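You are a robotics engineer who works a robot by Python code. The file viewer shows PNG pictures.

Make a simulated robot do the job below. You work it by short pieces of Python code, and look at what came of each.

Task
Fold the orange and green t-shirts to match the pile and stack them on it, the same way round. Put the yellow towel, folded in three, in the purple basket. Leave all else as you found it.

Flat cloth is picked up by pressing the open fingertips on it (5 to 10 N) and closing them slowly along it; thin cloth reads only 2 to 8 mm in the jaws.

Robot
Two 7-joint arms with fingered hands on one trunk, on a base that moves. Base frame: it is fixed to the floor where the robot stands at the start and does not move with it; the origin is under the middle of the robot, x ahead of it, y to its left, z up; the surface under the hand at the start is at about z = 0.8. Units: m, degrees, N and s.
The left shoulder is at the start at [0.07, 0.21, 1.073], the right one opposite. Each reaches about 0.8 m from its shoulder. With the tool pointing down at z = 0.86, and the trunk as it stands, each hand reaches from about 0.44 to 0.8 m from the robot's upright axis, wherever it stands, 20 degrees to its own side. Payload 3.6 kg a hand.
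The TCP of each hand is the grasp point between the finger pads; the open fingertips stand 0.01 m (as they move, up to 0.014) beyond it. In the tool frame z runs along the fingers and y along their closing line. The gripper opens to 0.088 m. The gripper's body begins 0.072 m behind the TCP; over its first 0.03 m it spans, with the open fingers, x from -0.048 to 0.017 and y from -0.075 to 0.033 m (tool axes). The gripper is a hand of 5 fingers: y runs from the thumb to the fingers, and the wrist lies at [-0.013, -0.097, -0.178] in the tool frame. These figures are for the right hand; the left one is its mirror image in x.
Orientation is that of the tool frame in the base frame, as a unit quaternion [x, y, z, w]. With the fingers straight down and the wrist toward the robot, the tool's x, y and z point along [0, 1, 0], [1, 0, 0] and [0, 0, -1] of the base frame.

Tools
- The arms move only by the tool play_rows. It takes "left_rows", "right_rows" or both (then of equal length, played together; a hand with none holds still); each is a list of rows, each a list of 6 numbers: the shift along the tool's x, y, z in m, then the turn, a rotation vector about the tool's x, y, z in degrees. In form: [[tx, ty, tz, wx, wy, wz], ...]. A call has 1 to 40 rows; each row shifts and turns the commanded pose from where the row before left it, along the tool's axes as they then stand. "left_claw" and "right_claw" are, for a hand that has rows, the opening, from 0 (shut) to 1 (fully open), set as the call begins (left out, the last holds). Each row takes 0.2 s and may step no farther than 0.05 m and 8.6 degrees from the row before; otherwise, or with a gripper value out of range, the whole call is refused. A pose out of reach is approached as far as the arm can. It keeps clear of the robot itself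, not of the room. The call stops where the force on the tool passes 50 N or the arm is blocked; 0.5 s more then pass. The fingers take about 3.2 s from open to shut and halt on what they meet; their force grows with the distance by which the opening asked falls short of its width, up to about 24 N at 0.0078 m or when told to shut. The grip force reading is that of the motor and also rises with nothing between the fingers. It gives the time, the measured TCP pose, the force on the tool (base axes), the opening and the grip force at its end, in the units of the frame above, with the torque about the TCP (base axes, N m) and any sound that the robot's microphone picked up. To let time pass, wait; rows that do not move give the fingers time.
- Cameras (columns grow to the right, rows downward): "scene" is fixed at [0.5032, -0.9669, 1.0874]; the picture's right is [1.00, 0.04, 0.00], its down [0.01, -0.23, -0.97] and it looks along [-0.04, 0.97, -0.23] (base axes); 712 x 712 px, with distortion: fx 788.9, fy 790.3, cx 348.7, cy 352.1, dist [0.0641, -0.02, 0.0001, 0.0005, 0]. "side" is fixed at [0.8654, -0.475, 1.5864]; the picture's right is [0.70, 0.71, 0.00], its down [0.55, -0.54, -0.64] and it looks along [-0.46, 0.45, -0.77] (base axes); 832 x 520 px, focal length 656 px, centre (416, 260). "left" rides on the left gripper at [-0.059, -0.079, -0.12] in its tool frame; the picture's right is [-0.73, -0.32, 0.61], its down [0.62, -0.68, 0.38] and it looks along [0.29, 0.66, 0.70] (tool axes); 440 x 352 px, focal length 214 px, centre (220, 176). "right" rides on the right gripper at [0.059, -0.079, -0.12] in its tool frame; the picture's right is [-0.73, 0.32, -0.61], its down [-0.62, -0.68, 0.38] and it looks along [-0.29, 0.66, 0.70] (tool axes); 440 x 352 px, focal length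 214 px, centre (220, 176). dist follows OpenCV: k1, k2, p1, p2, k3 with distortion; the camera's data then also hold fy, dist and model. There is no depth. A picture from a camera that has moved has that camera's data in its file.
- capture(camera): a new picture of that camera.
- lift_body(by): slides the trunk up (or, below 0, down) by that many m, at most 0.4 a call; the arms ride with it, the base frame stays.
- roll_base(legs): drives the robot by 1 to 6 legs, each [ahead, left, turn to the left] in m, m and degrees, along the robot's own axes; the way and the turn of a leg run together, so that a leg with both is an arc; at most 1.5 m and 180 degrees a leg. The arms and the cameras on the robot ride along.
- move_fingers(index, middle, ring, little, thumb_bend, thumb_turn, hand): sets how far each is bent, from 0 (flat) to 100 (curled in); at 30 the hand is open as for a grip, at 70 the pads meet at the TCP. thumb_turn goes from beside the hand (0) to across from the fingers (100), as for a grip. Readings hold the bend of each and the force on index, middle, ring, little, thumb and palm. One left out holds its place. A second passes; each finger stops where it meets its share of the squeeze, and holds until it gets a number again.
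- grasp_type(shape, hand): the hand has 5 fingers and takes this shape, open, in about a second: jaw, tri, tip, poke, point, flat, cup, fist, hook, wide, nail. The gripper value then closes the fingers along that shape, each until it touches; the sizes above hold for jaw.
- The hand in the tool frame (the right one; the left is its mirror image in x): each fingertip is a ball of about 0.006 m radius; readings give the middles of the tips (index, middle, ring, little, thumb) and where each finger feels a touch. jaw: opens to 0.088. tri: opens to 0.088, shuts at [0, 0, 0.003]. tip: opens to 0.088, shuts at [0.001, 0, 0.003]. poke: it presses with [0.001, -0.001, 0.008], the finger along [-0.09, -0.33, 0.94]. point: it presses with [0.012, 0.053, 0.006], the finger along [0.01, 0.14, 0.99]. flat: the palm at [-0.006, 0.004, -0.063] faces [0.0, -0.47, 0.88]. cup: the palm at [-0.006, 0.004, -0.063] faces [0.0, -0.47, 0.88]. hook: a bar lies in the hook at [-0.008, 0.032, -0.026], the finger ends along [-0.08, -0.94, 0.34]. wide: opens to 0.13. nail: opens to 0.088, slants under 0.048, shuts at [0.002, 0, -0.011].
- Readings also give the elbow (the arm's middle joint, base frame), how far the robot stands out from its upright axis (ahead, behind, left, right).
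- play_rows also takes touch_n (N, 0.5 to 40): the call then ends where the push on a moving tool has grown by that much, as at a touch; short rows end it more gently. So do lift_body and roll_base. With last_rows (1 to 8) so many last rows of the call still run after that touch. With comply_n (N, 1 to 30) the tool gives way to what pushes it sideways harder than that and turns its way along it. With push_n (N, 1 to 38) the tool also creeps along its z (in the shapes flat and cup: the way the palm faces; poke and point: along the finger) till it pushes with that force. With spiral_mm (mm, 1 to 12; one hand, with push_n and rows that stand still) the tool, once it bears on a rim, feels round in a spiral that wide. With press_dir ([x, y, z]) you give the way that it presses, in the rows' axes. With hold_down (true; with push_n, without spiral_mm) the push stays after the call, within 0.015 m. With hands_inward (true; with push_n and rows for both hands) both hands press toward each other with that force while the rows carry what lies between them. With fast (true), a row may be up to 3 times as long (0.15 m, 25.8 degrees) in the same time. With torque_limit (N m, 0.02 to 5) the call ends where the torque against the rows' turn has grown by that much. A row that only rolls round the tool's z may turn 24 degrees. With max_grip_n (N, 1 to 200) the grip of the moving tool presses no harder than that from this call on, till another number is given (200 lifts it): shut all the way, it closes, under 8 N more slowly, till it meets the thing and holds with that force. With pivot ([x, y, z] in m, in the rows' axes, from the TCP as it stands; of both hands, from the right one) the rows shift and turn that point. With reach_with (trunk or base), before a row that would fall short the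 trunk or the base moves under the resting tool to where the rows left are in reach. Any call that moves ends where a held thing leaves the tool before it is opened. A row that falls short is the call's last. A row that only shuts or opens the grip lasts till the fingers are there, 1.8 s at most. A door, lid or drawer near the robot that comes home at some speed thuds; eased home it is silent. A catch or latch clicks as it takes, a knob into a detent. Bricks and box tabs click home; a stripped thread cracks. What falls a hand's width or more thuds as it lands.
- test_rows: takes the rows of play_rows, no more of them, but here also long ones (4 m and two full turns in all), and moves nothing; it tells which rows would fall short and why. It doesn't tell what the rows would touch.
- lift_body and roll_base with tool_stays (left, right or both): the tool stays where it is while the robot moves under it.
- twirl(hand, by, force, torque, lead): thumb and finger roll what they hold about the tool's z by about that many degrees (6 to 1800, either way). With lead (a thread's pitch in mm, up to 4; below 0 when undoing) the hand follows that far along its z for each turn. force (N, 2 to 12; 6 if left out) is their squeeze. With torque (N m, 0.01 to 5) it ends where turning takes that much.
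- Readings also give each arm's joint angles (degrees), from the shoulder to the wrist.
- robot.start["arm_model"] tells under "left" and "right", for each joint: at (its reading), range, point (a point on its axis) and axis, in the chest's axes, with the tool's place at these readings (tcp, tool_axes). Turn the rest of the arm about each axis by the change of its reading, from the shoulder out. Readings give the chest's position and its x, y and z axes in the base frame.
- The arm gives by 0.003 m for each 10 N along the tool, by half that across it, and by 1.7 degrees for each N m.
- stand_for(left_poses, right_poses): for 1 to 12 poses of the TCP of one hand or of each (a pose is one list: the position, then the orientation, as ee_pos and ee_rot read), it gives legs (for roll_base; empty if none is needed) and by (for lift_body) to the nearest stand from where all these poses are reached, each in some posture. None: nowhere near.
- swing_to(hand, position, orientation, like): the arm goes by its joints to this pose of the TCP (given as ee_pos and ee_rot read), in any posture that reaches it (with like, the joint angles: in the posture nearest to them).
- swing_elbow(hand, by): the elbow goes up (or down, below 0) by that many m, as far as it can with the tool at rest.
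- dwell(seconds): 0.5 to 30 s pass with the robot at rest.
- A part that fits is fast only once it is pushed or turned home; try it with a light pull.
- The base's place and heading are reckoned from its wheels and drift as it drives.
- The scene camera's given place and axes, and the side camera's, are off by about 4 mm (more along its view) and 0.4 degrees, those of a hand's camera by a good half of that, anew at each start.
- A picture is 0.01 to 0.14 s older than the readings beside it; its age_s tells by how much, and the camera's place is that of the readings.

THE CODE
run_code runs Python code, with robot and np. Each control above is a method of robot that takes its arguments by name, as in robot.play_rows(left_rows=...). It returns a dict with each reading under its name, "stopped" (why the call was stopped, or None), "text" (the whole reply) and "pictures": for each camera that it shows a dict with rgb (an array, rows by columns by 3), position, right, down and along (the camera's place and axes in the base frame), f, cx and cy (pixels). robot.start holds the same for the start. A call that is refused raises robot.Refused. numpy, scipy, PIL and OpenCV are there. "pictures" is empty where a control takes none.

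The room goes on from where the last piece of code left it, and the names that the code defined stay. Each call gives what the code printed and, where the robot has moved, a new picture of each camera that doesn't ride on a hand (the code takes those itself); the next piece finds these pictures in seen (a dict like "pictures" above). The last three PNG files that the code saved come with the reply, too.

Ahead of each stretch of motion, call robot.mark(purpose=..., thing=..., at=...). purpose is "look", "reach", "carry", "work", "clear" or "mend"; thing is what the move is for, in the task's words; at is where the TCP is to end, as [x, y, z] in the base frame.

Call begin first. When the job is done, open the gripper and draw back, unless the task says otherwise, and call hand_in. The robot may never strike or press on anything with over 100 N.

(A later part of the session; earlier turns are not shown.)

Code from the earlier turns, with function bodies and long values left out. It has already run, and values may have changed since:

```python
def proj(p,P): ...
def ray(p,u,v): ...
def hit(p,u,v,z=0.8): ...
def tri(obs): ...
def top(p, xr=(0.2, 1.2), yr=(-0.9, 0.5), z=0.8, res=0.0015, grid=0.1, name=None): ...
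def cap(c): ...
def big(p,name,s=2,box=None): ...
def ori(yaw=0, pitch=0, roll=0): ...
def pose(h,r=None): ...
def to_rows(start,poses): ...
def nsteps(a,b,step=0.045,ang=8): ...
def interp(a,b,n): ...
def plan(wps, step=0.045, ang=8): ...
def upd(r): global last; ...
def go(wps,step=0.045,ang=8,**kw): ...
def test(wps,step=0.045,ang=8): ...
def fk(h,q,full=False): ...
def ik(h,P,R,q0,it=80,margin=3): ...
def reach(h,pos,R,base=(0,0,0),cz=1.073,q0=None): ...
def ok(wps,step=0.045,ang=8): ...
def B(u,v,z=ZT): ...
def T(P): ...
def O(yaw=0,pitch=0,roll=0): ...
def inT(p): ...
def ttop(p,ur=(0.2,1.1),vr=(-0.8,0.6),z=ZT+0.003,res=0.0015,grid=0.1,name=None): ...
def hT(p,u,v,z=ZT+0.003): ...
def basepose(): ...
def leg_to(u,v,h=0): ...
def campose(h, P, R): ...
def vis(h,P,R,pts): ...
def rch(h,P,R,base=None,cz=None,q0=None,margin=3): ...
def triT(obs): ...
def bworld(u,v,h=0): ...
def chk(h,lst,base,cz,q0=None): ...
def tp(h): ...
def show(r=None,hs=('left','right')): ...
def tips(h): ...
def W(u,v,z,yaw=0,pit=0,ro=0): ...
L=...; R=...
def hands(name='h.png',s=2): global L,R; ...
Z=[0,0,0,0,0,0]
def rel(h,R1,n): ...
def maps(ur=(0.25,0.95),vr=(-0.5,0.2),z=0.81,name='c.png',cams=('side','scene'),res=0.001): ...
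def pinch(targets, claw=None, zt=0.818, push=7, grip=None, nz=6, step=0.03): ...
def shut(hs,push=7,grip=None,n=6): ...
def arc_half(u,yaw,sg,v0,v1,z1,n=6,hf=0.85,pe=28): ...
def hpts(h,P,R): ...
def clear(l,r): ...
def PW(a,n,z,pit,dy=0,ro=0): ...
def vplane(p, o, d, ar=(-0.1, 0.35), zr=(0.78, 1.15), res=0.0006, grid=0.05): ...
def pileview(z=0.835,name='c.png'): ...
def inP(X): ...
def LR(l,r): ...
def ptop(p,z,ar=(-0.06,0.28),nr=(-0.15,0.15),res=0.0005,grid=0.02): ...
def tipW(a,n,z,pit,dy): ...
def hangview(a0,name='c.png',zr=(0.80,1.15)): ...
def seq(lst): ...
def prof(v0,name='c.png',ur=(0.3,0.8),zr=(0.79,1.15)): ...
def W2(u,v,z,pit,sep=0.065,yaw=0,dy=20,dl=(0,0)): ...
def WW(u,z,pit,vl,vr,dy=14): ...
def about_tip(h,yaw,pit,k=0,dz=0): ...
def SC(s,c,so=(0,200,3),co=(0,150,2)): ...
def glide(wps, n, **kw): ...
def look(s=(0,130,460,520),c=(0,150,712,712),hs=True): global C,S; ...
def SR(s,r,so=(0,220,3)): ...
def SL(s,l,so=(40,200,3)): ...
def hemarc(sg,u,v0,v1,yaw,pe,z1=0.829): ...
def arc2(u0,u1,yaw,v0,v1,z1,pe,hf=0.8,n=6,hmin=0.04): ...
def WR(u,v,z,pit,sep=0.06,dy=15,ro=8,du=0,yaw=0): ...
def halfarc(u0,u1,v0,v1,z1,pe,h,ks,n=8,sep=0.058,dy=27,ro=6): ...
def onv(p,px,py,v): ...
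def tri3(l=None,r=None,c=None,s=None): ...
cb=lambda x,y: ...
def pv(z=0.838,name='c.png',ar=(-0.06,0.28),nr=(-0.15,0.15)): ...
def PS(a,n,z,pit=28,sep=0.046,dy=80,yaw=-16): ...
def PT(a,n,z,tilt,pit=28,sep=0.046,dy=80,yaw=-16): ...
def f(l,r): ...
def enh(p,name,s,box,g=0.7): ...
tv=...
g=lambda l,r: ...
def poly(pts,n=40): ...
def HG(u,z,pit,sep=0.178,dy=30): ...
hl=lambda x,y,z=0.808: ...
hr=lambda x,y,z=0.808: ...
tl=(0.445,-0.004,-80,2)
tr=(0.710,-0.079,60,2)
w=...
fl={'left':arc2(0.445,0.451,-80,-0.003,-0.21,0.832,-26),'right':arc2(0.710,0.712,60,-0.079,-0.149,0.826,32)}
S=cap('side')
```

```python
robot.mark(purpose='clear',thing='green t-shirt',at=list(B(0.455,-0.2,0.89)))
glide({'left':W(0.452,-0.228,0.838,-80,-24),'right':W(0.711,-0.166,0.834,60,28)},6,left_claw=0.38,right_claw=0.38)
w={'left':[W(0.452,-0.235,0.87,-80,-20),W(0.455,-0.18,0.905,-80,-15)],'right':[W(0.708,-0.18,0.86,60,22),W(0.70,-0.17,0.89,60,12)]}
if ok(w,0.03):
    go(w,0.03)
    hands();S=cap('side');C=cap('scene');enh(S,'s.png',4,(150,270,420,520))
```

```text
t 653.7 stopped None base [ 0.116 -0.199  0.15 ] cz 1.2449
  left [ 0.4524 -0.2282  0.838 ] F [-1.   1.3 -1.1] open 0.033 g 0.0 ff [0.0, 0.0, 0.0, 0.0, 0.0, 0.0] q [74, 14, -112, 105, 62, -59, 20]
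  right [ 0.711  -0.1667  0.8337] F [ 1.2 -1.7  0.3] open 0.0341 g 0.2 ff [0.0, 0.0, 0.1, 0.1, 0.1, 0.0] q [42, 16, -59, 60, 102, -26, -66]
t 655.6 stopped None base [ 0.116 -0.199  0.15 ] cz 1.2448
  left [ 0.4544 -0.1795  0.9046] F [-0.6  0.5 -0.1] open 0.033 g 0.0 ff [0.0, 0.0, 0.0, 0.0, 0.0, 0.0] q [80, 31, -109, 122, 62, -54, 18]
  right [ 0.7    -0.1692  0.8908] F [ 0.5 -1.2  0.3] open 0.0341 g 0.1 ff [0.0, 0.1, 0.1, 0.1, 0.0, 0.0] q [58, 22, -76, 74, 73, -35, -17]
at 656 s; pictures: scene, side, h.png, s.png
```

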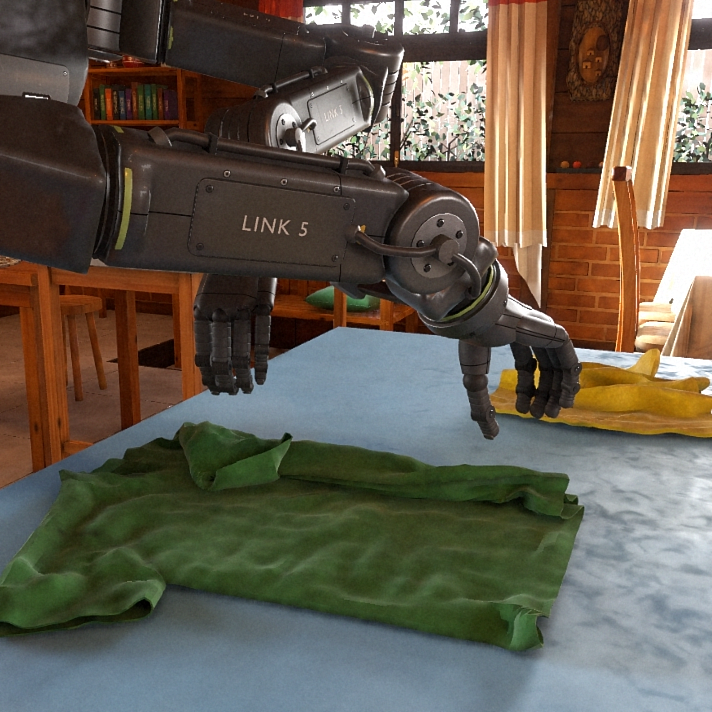

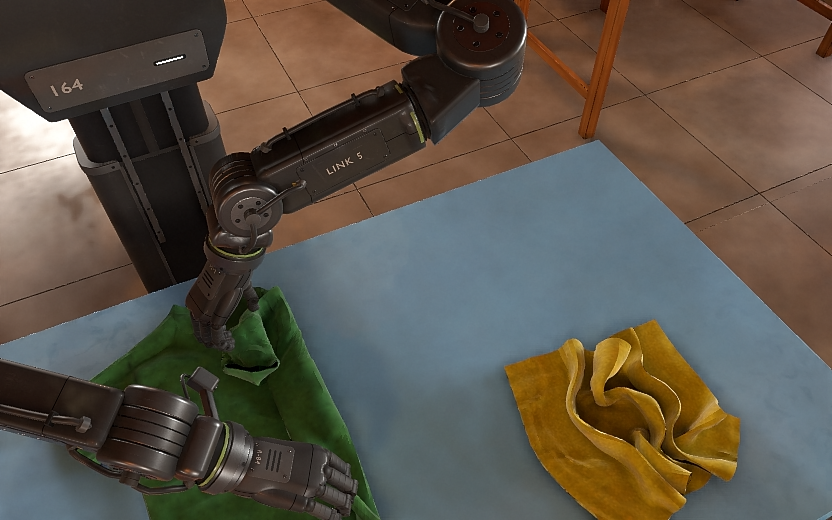

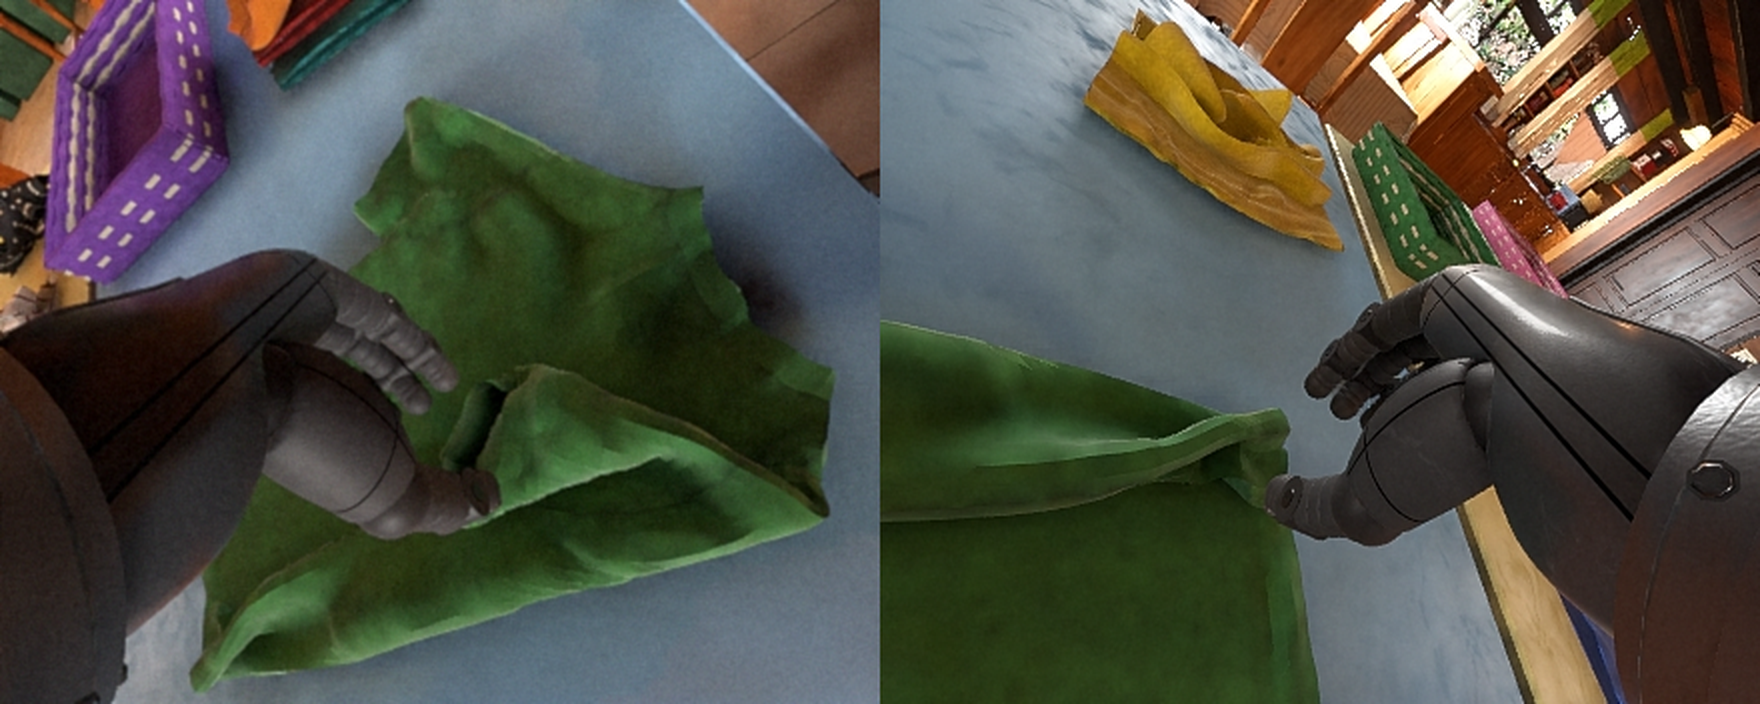

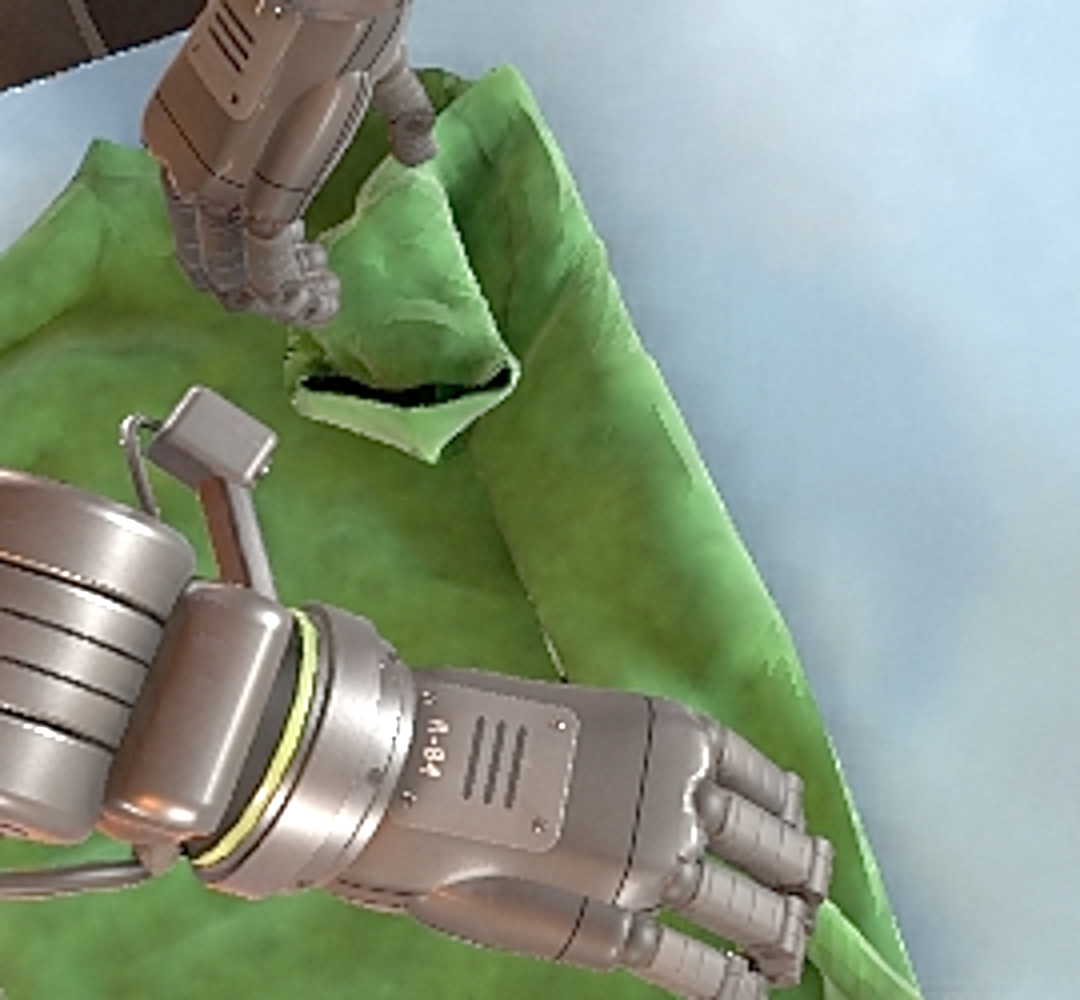

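```python
w={'left':[W(0.455,-0.095,0.885,-85,-15),W(0.455,-0.096,0.835,-85,-15),W(0.457,-0.17,0.833,-85,-15),W(0.46,-0.25,0.829,-85,-15),W(0.46,-0.265,0.88,-85,-15)],
   'right':[W(0.712,-0.116,0.87,66,10),W(0.716,-0.119,0.831,66,10),W(0.716,-0.16,0.827,66,10),W(0.716,-0.20,0.824,66,10),W(0.71,-0.215,0.88,66,10)]}
print([clear(a,b) for a,b in zip(w['left'],w['right'])])
if ok(w,0.025):
    robot.mark(purpose='work',thing='green t-shirt',at=list(B(0.46,-0.25,0.829)))
    go(w,0.025,right_claw=0.05)
    hands();S=cap('side');C=cap('scene')
```

```text
[0.104, 0.112, 0.099, 0.091, 0.085]
t 659.0 stopped stopped in row 14 (right hand): the held thing left the tool; the commanded pose is now the measured one base [ 0.116 -0.199  0.15 ] cz 1.2445
  left [ 0.4606 -0.2453  0.8293] F [-0.6  0.4 -0.5] open 0.033 g 0.2 ff [0.0, 0.1, 0.0, 0.1, 0.1, 0.2] q [70, 17, -110, 104, 59, -50, 13]
  right [ 0.7155 -0.1977  0.8243] F [ 0.8 -1.   0.1] open 0.0037 g 0.3 ff [0.0, 0.1, 0.1, 0.0, 0.0, 0.1] q [54, 15, -70, 53, 93, -39, -51]
at 659 s; pictures: scene, side, h.png
```

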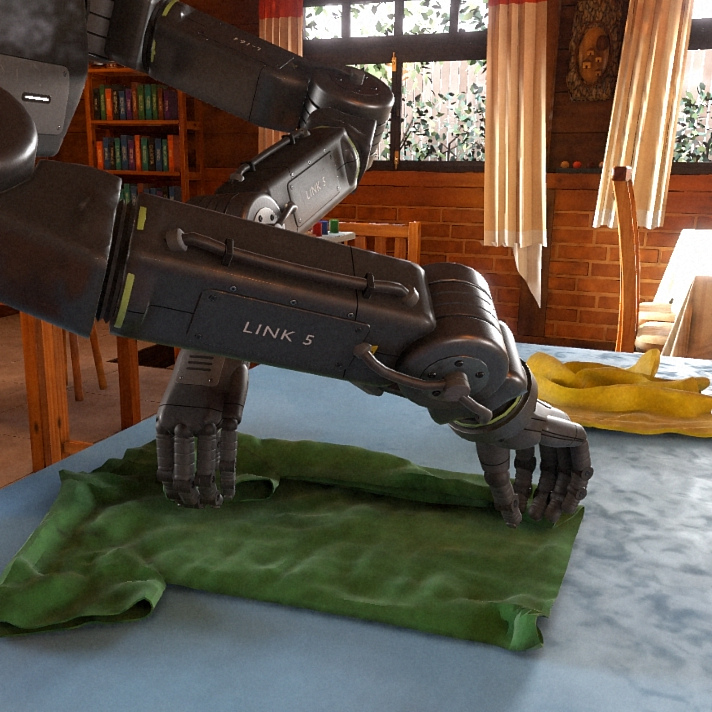

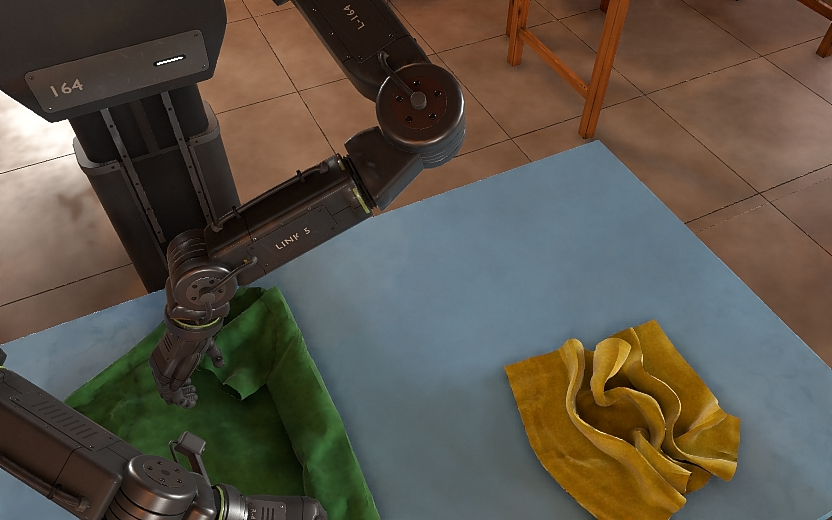

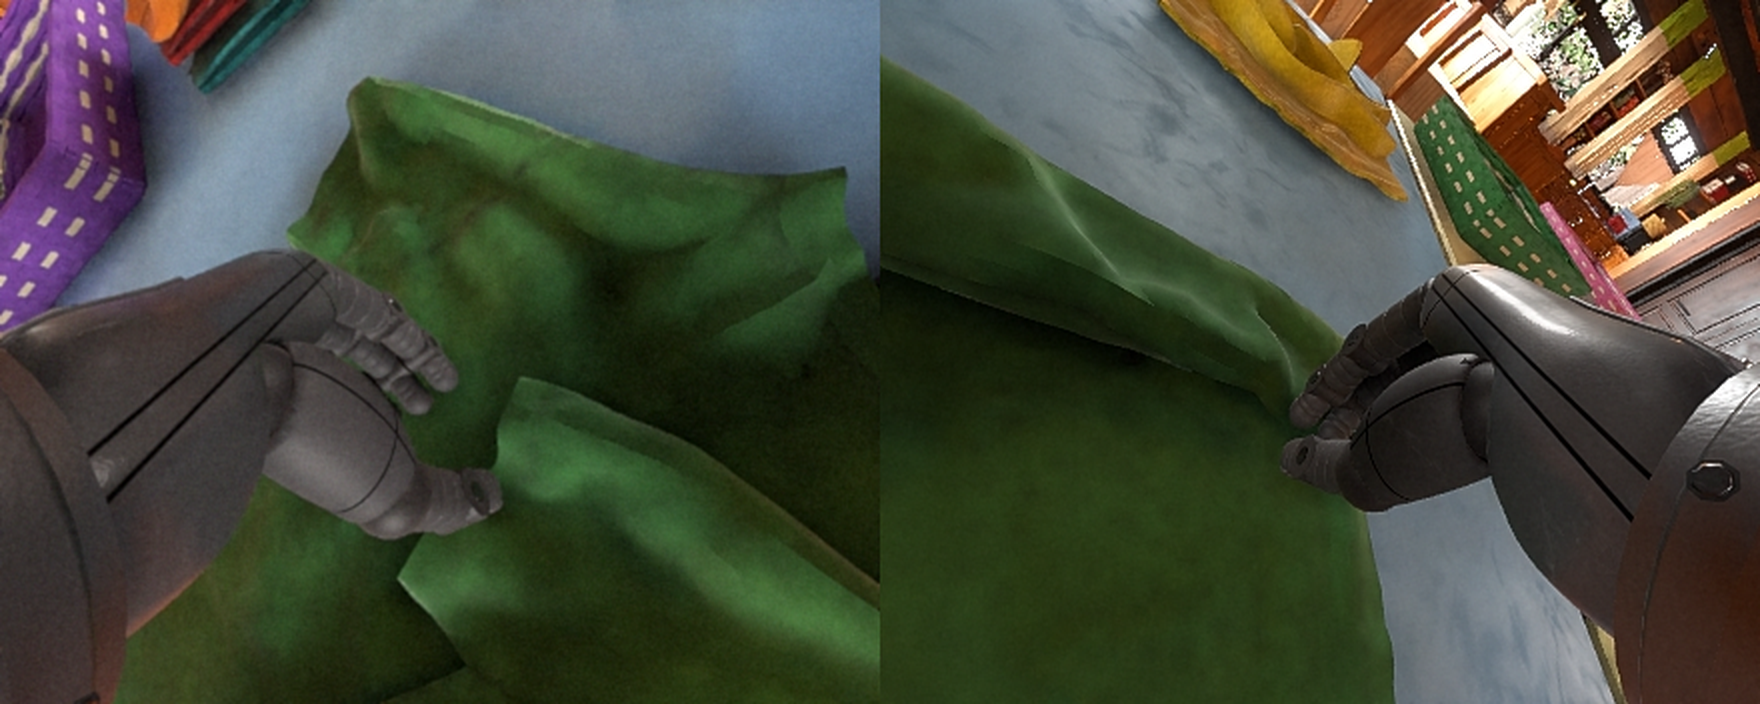

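```python
w={'left':[W(0.46,-0.235,0.885,-82,-10),W(0.50,-0.19,0.915,-72,-3),W(0.655,-0.27,0.905,-62,2)],
   'right':[W(0.70,-0.24,0.885,68,8),W(0.60,-0.38,0.915,74,4),W(0.475,-0.405,0.905,80,2)]}
print([clear(a,b) for a,b in zip(w['left'],w['right'])])
if ok(w,0.035):
    robot.mark(purpose='reach',thing='green t-shirt',at=list(B(0.465,-0.4,0.813)))
    go(w,0.035,right_claw=0.38)
    hands();S=cap('side');C=cap('scene');tv((0.28,0.8),(-0.48,-0.06),0.81,0.0007,[L,R,S],grid=0.02,name='m.png')
```

```text
[0.094, 0.138, 0.147]
t 663.4 stopped None base [ 0.116 -0.199  0.15 ] cz 1.2452
  left [ 0.655  -0.27    0.9056] F [-0.8 -0.4 -0.8] open 0.033 g 0.2 ff [0.1, 0.0, 0.0, 0.1, 0.0, 0.0] q [74, 16, -97, 79, 73, -37, 6]
  right [ 0.4747 -0.4046  0.9054] F [-0.1 -0.8  0. ] open 0.0319 g 0.0 ff [0.0, 0.0, 0.0, 0.0, 0.0, 0.0] q [42, 75, -70, 122, 95, -43, -48]
at 663 s; pictures: scene, side, h.png, m.png
```

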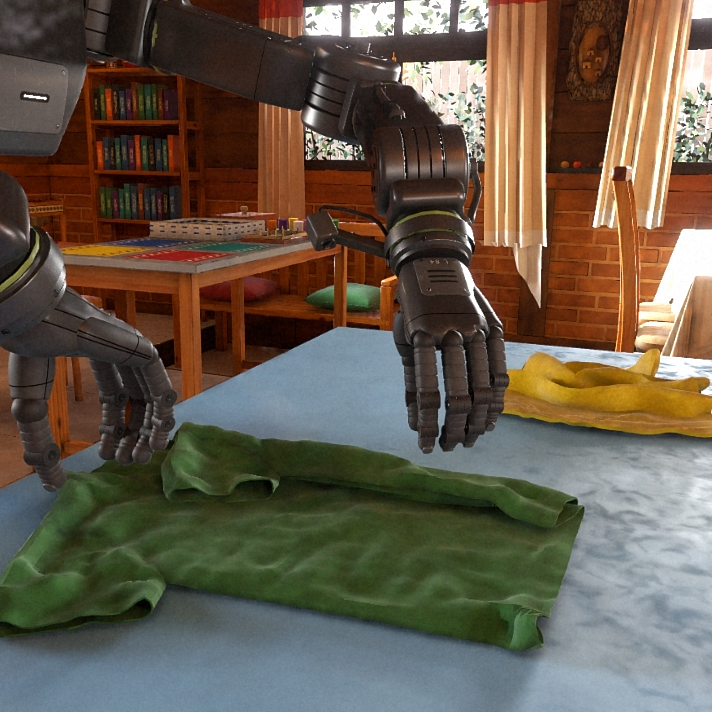

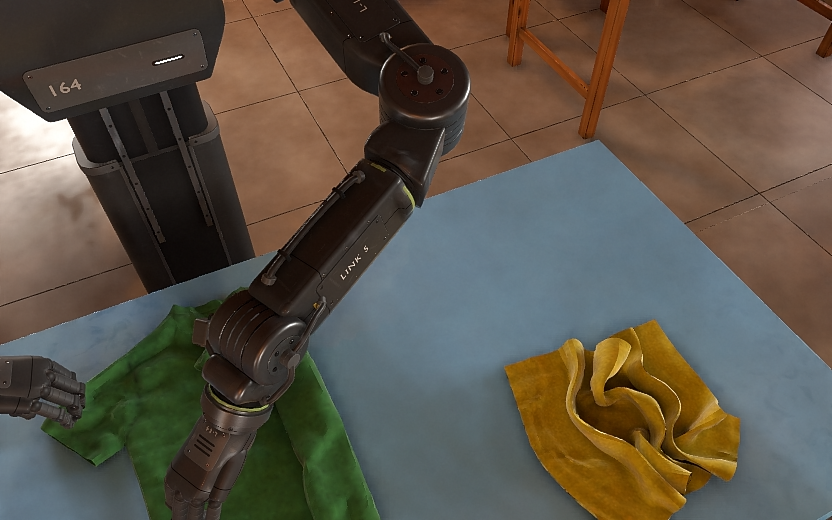

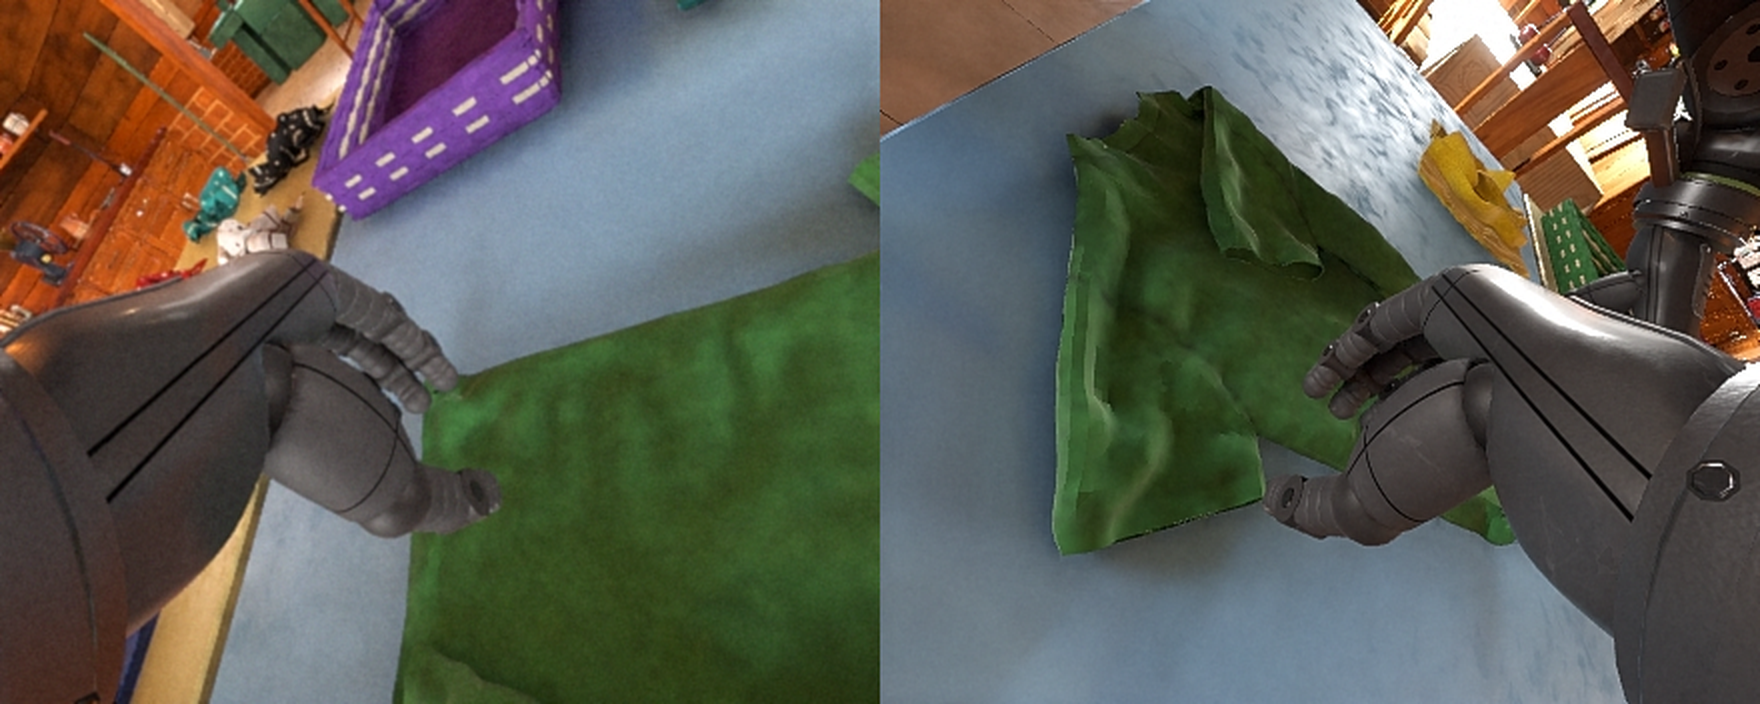

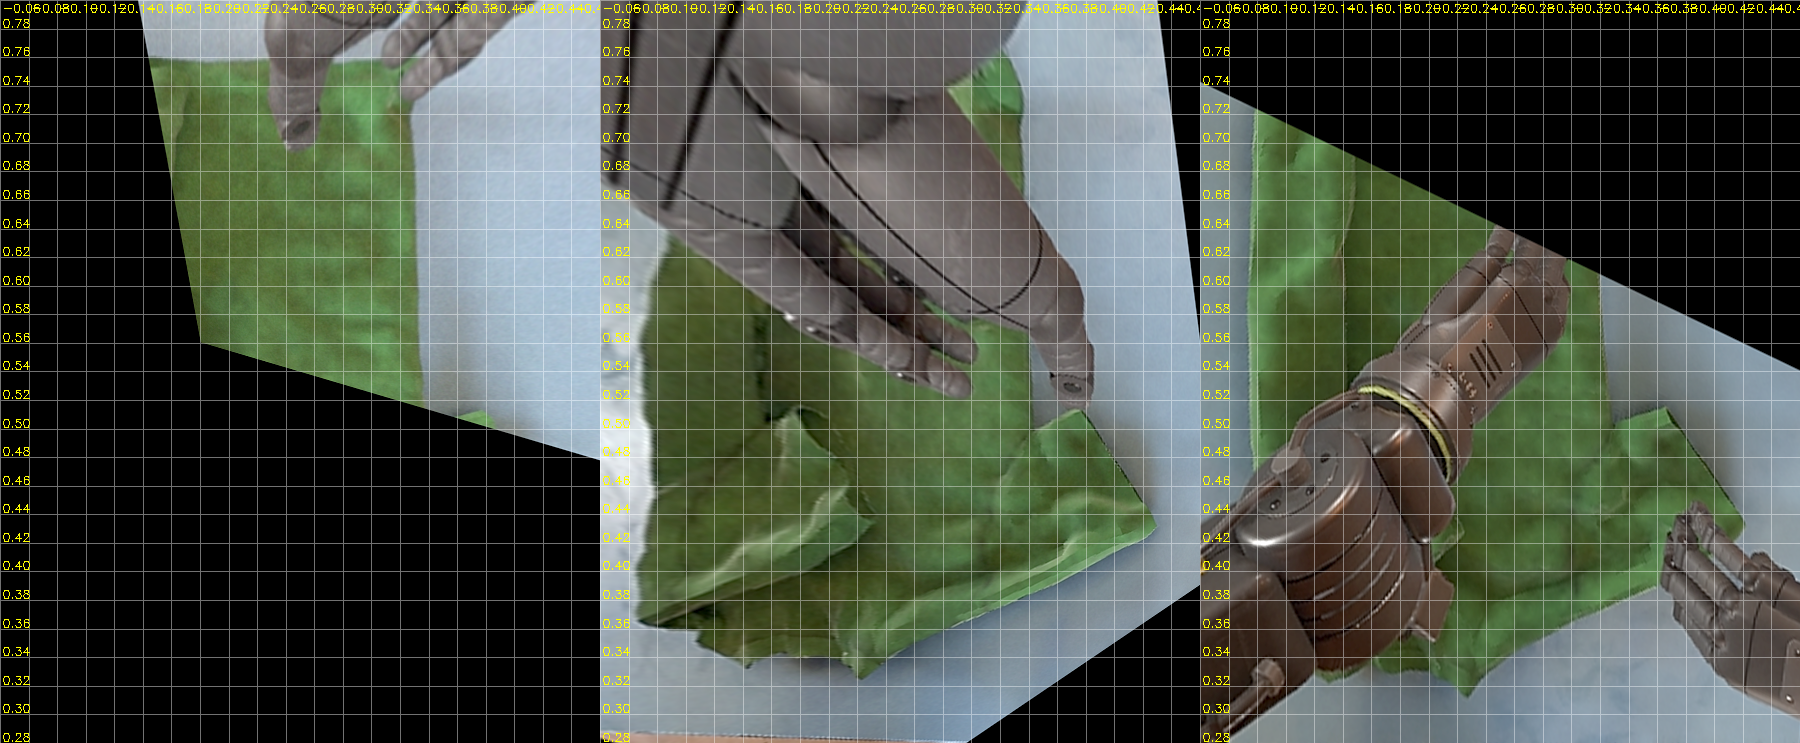

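```python
print('R sleeve top',hr(1062,553,0.812),'under',hr(1263,497),'armpit',hr(1260,435,0.805),'neckR',hr(1068,134,0.815),'neckL',hr(1137,93,0.815))
print('hemR',hr(1512,540),hl(470,375),hl(600,336),hl(432,400))
print('fold S',[hT(S,*p,0.812)[:2] for p in [(310,350),(335,410),(360,470),(380,518)]], 'sleeve S',hT(S,41,428,0.812),hT(S,96,466,0.808))
```

```text
R sleeve top [ 0.4317 -0.4492] under [ 0.515  -0.3953] armpit [ 0.5042 -0.3602] neckR [ 0.3273 -0.2474] neckL [ 0.3353 -0.1708]
hemR [ 0.7633 -0.3432] [ 0.7202 -0.3475] [ 0.631  -0.3513] [ 0.7525 -0.3352]
fold S [array([ 0.4735, -0.0938]), array([ 0.5731, -0.0955]), array([ 0.6607, -0.097 ]), array([ 0.7235, -0.0981])] sleeve S [ 0.4349 -0.4401  0.812 ] [ 0.5142 -0.386   0.808 ]
at 663 s; pictures: none, as the robot has not moved
```

```python
tr=(0.457,-0.404,80,2);tl=(0.710,-0.319,-60,2)
w={'right':[W(tr[0],tr[1],0.84,*tr[2:]),W(tr[0],tr[1],0.816,*tr[2:])],'left':[W(tl[0],tl[1],0.845,*tl[2:]),W(tl[0],tl[1],0.816,*tl[2:])]}
fr={'right':arc2(0.457,0.457,80,-0.404,-0.18,0.84,-26),'left':arc2(0.710,0.71,-60,-0.319,-0.243,0.826,32)}
print([clear(a,b) for a,b in zip(fr['left'],fr['right'])])
if ok({h:w[h]+[(w[h][-1][0]-[0,0,0.006],w[h][-1][1])]+fr[h] for h in w},0.04):
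    go(w,0.03)
    upd(robot.play_rows(left_rows=[Z]*5,right_rows=[Z]*5,push_n=7));show()
    shut(['left','right'],grip=12)
    hands();S=cap('side');C=cap('scene');enh(S,'s.png',4,(150,270,420,520))
```

```text
[0.123, 0.102, 0.081, 0.068, 0.062, 0.059]
t 665.8 stopped None base [ 0.116 -0.199  0.15 ] cz 1.2446
  right [ 0.4566 -0.4048  0.8157] F [ 0.2 -0.3  0.7] open 0.0319 g 0.1 ff [0.0, 0.1, 0.1, 0.0, 0.0, 0.0] q [35, 69, -77, 113, 91, -34, -55]
  left [ 0.7101 -0.3187  0.8158] F [-1.2 -0.3 -0.7] open 0.033 g 0.0 ff [0.0, 0.0, 0.1, 0.1, 0.0, 0.0] q [62, -10, -87, 27, 91, -34, -34]
t 667.2 stopped None base [ 0.116 -0.199  0.15 ] cz 1.2447
  left [ 0.7093 -0.3189  0.8115] F [-0.7  0.7  8.2] open 0.0341 g 0.1 ff [0.0, 0.0, 0.0, 0.1, 0.0, 0.1] q [61, -13, -85, 21, 93, -34, -40]
  right [ 0.4567 -0.4047  0.8118] F [-0.4 -1.   8.8] open 0.0328 g 0.0 ff [0.0, 0.0, 0.0, 0.0, 0.0, 0.0] q [35, 68, -77, 112, 90, -34, -55]
t 670.6 stopped None base [ 0.116 -0.199  0.15 ] cz 1.2447
  left [ 0.7092 -0.319   0.8121] F [-0.5  0.3  7.1] open 0.0 g 12.2 ff [0.0, 0.1, 0.1, 0.0, 0.0, 0.0] q [61, -12, -85, 23, 93, -34, -38]
  right [ 0.4566 -0.4046  0.8117] F [ 0.  -2.6  6.6] open 0.0 g 12.0 ff [0.0, 0.1, 0.0, 0.0, 0.1, 0.0] q [35, 69, -77, 112, 91, -33, -56]
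at 671 s; pictures: scene, side, h.png, s.png
```

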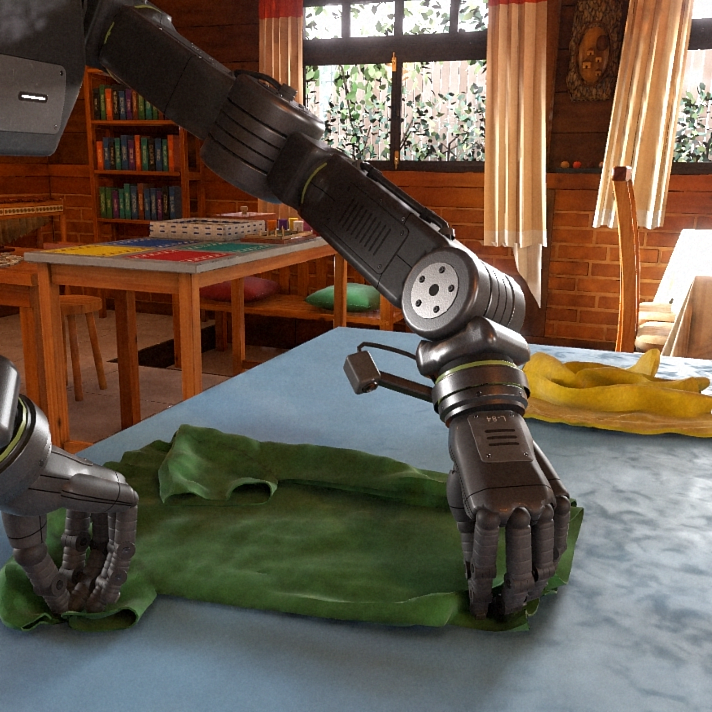

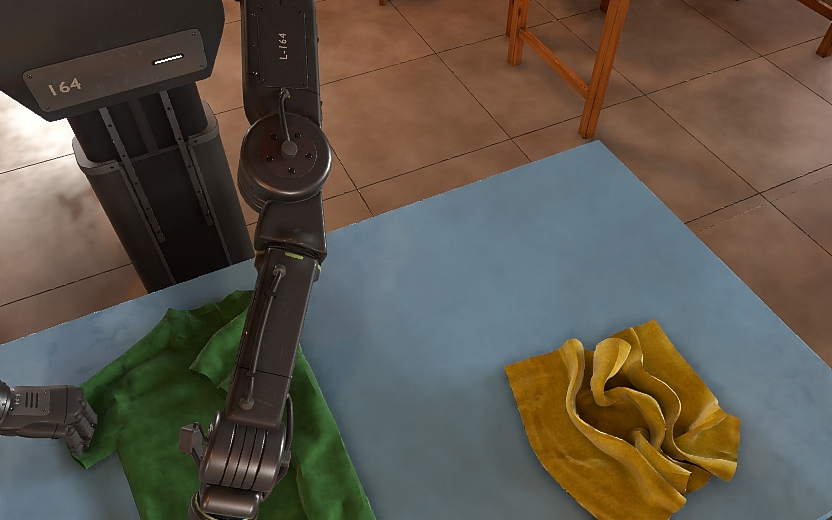

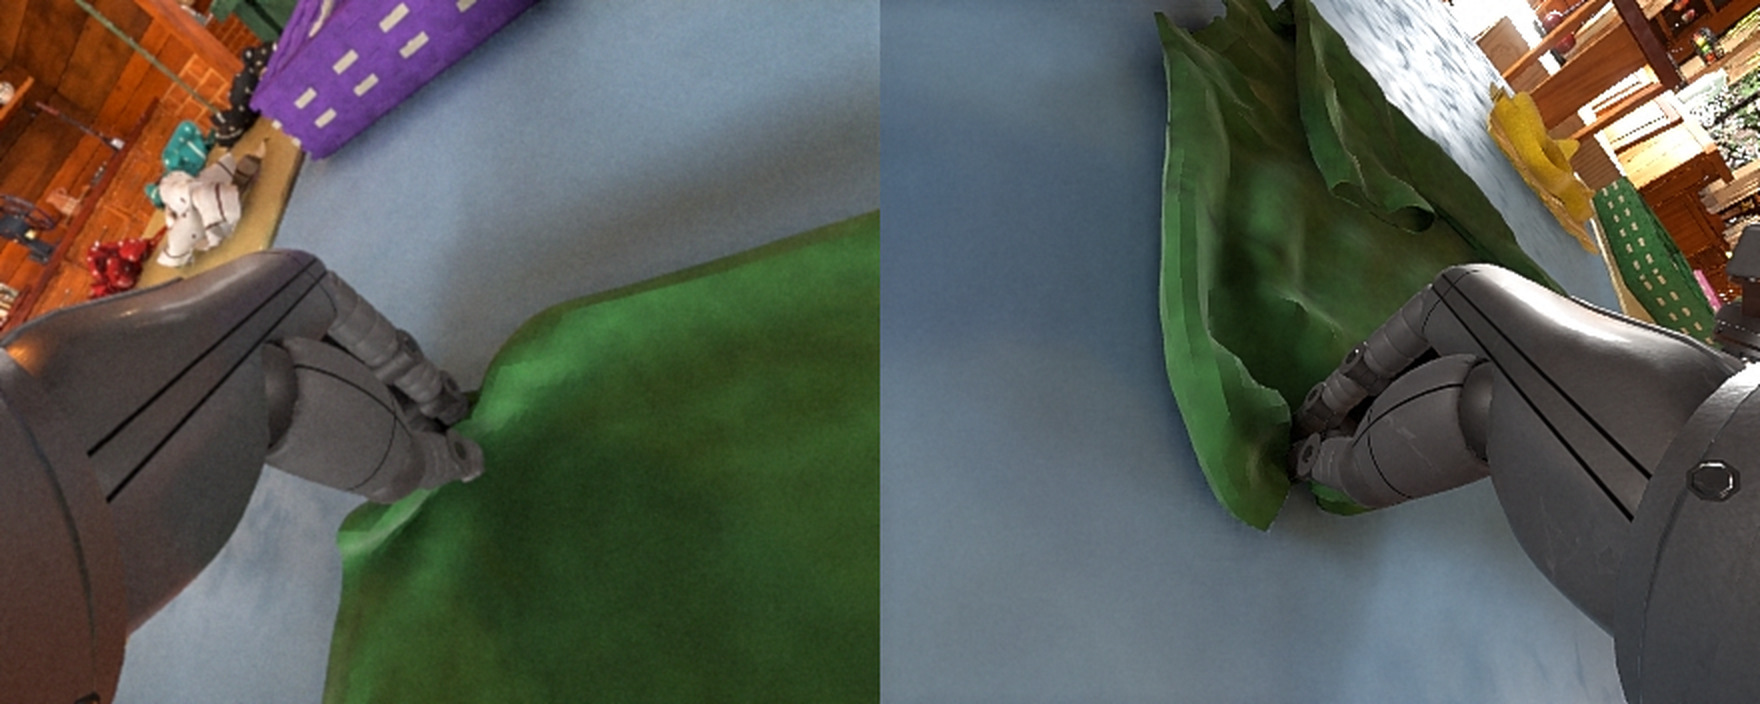

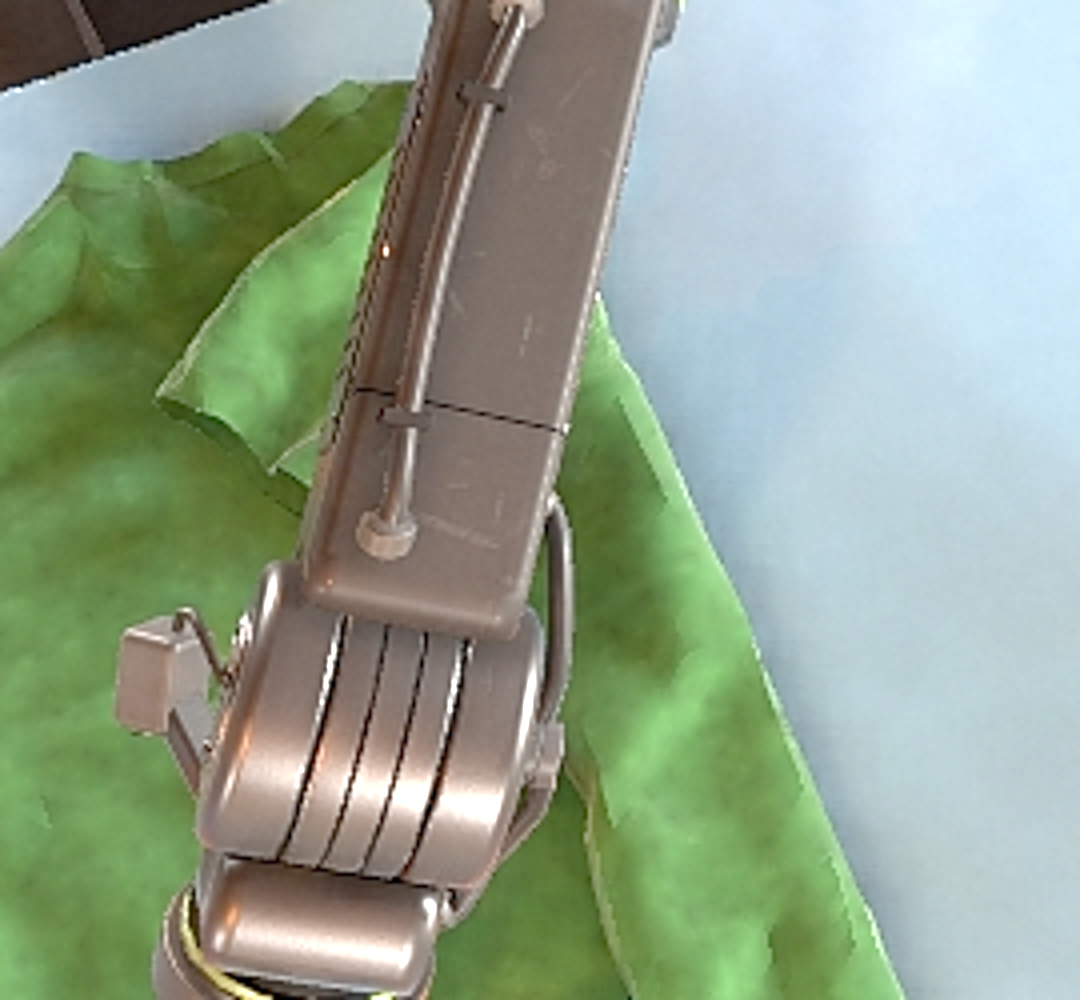

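```python
fr={'right':arc2(0.457,0.455,80,-0.4046,-0.174,0.842,-26),'left':arc2(0.7095,0.709,-60,-0.319,-0.246,0.826,32)}
if ok(fr,0.03):
    robot.mark(purpose='work',thing='green t-shirt',at=list(B(0.455,-0.174,0.842)))
    go(fr,0.03)
    hands();S=cap('side');C=cap('scene');tv((0.28,0.8),(-0.36,-0.06),0.812,0.0006,[R,S,C],grid=0.02,name='m.png')
```

```text
t 674.4 stopped None base [ 0.116 -0.199  0.15 ] cz 1.2442
  right [ 0.4556 -0.1737  0.8396] F [-0.4  1.   0.8] open 0.0 g 11.5 ff [0.0, 0.1, 0.0, 0.0, 0.0, 0.1] q [65, 17, -102, 105, 59, -68, 14]
  left [ 0.7091 -0.2458  0.823 ] F [-0.2 -2.3  0.1] open 0.0 g 11.7 ff [0.0, 0.0, 0.0, 0.0, 0.0, 0.0] q [40, 12, -56, 54, 112, -25, -80]
at 674 s; pictures: scene, side, h.png, m.png
```

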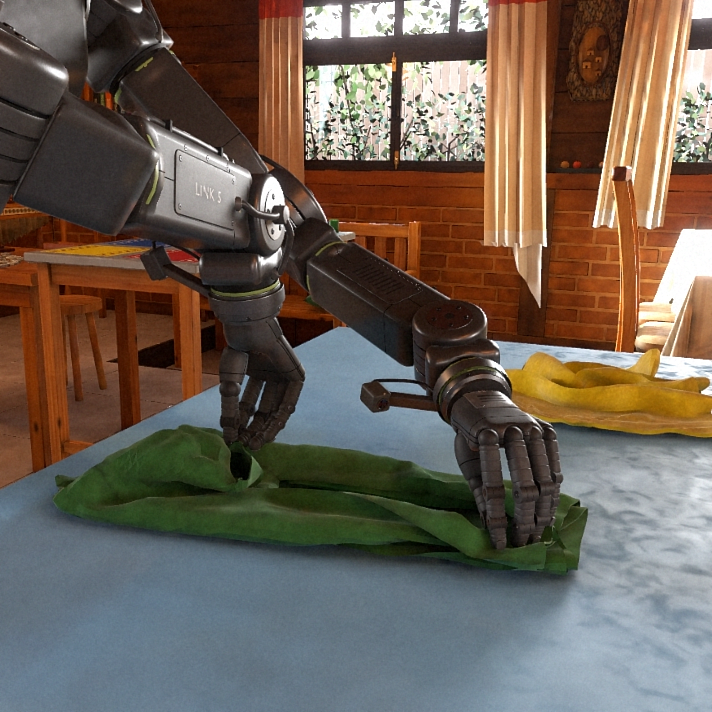

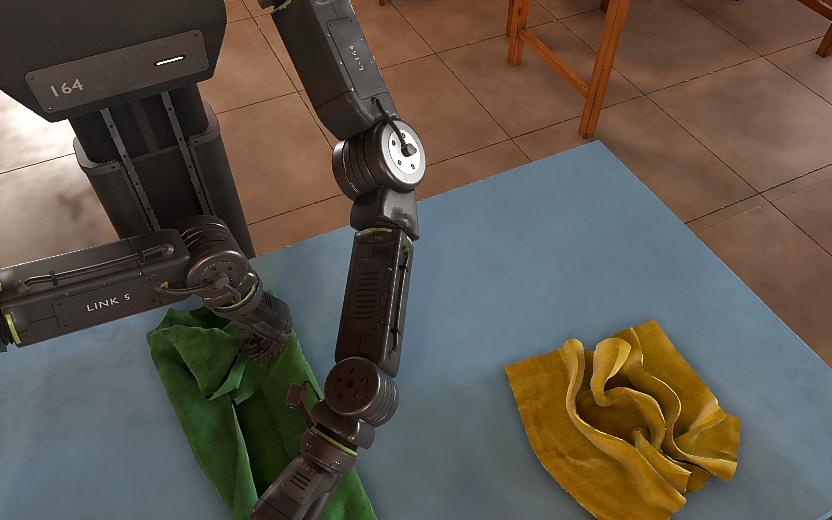

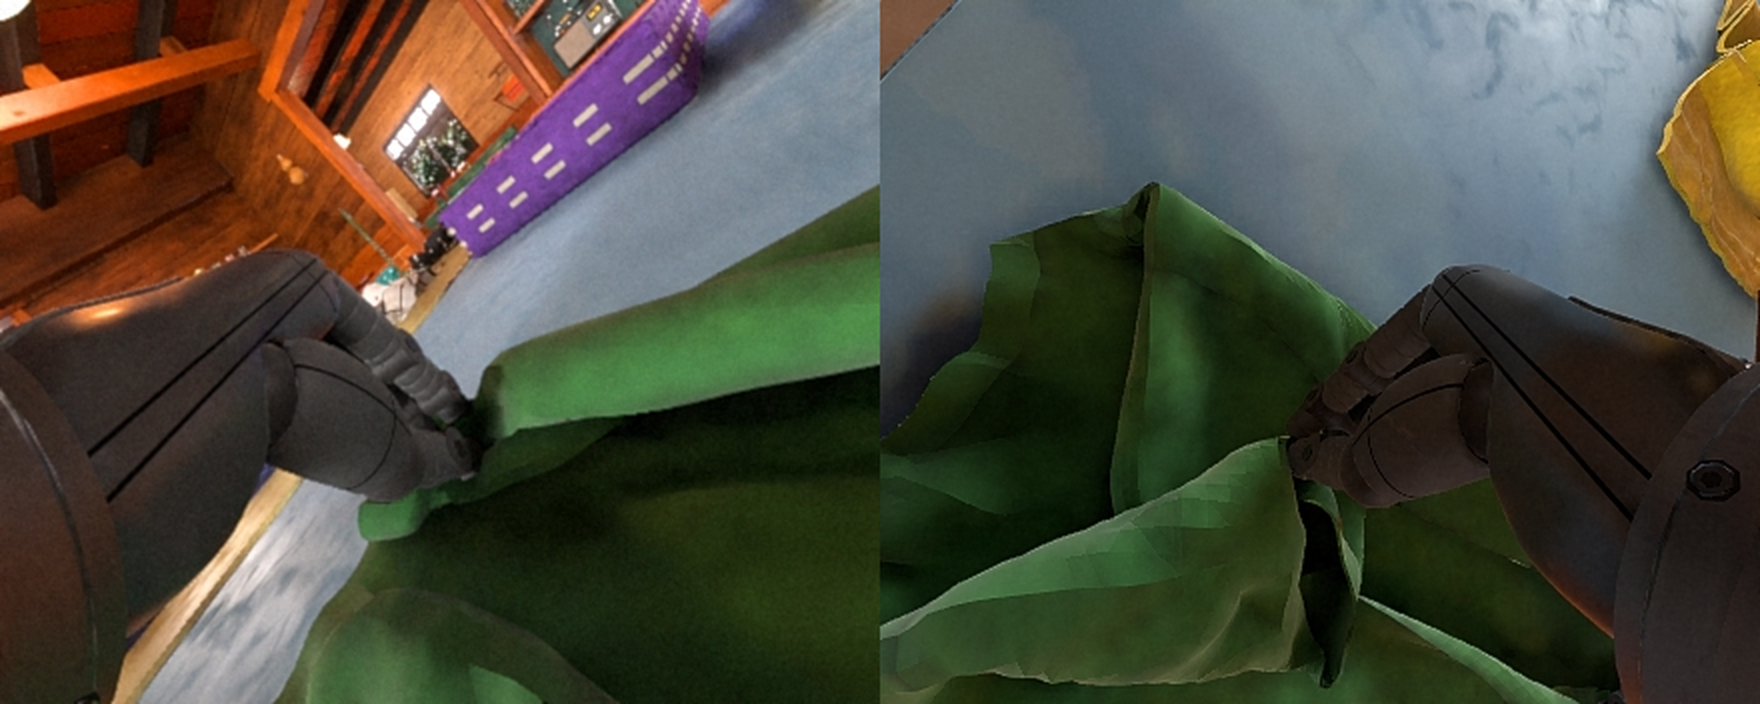

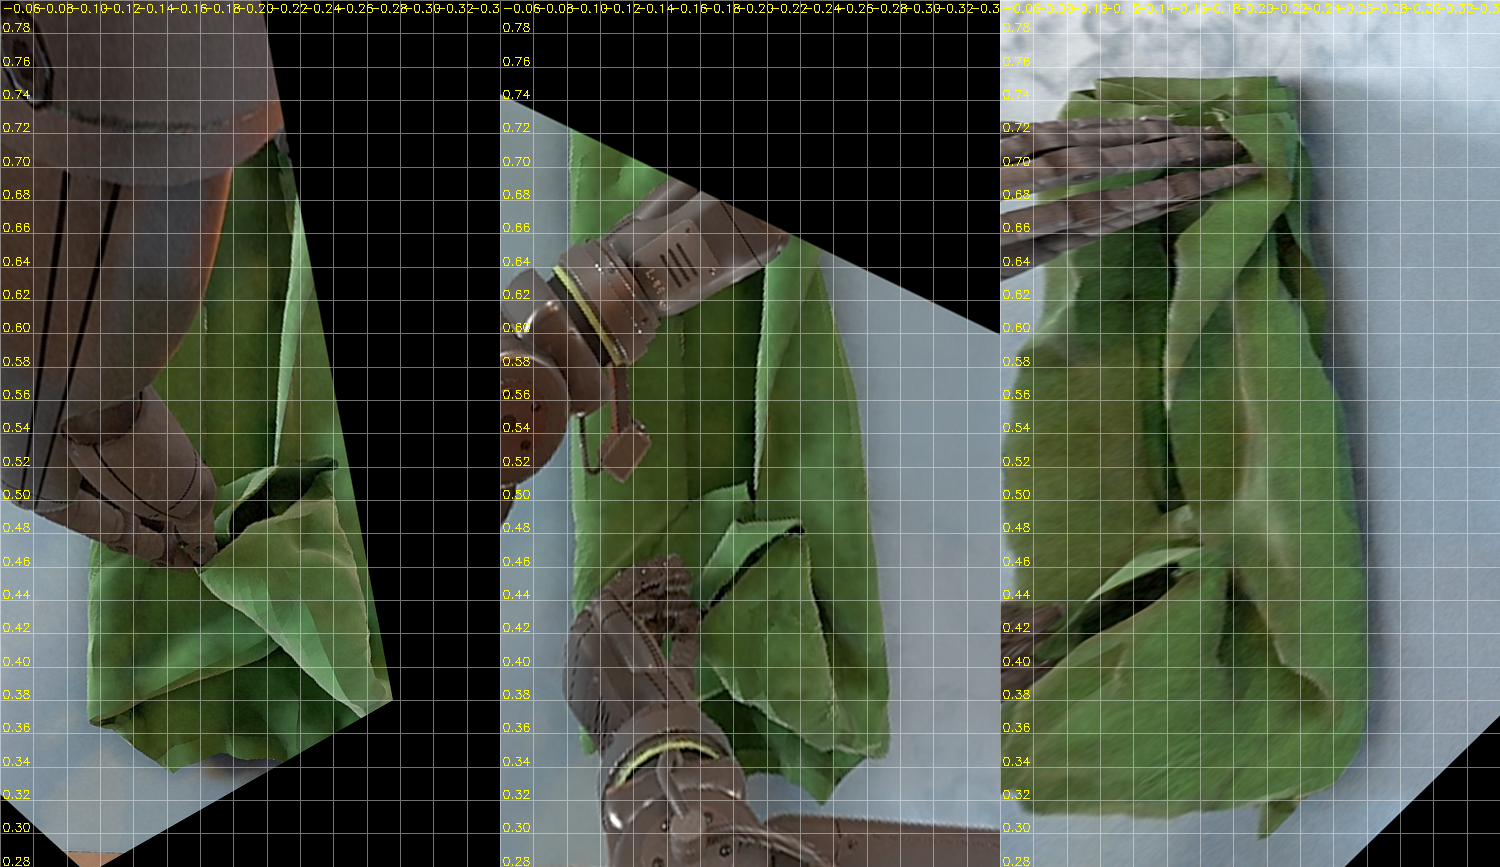

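```python
enh(C,'c.png',5,(330,440,610,590),0.6);enh(L,'l.png',4,(130,80,440,352),0.55)
print([hT(C,*p,0.803)[:2] for p in [(578,570),(480,568),(380,555),(200,532),(588,510)]])
```

```text
[array([ 0.7544, -0.2087]), array([ 0.6886, -0.232 ]), array([ 0.6151, -0.2401]), array([ 0.4692, -0.255 ]), array([ 0.7527, -0.1011])]
at 674 s; pictures: c.png, l.png
```

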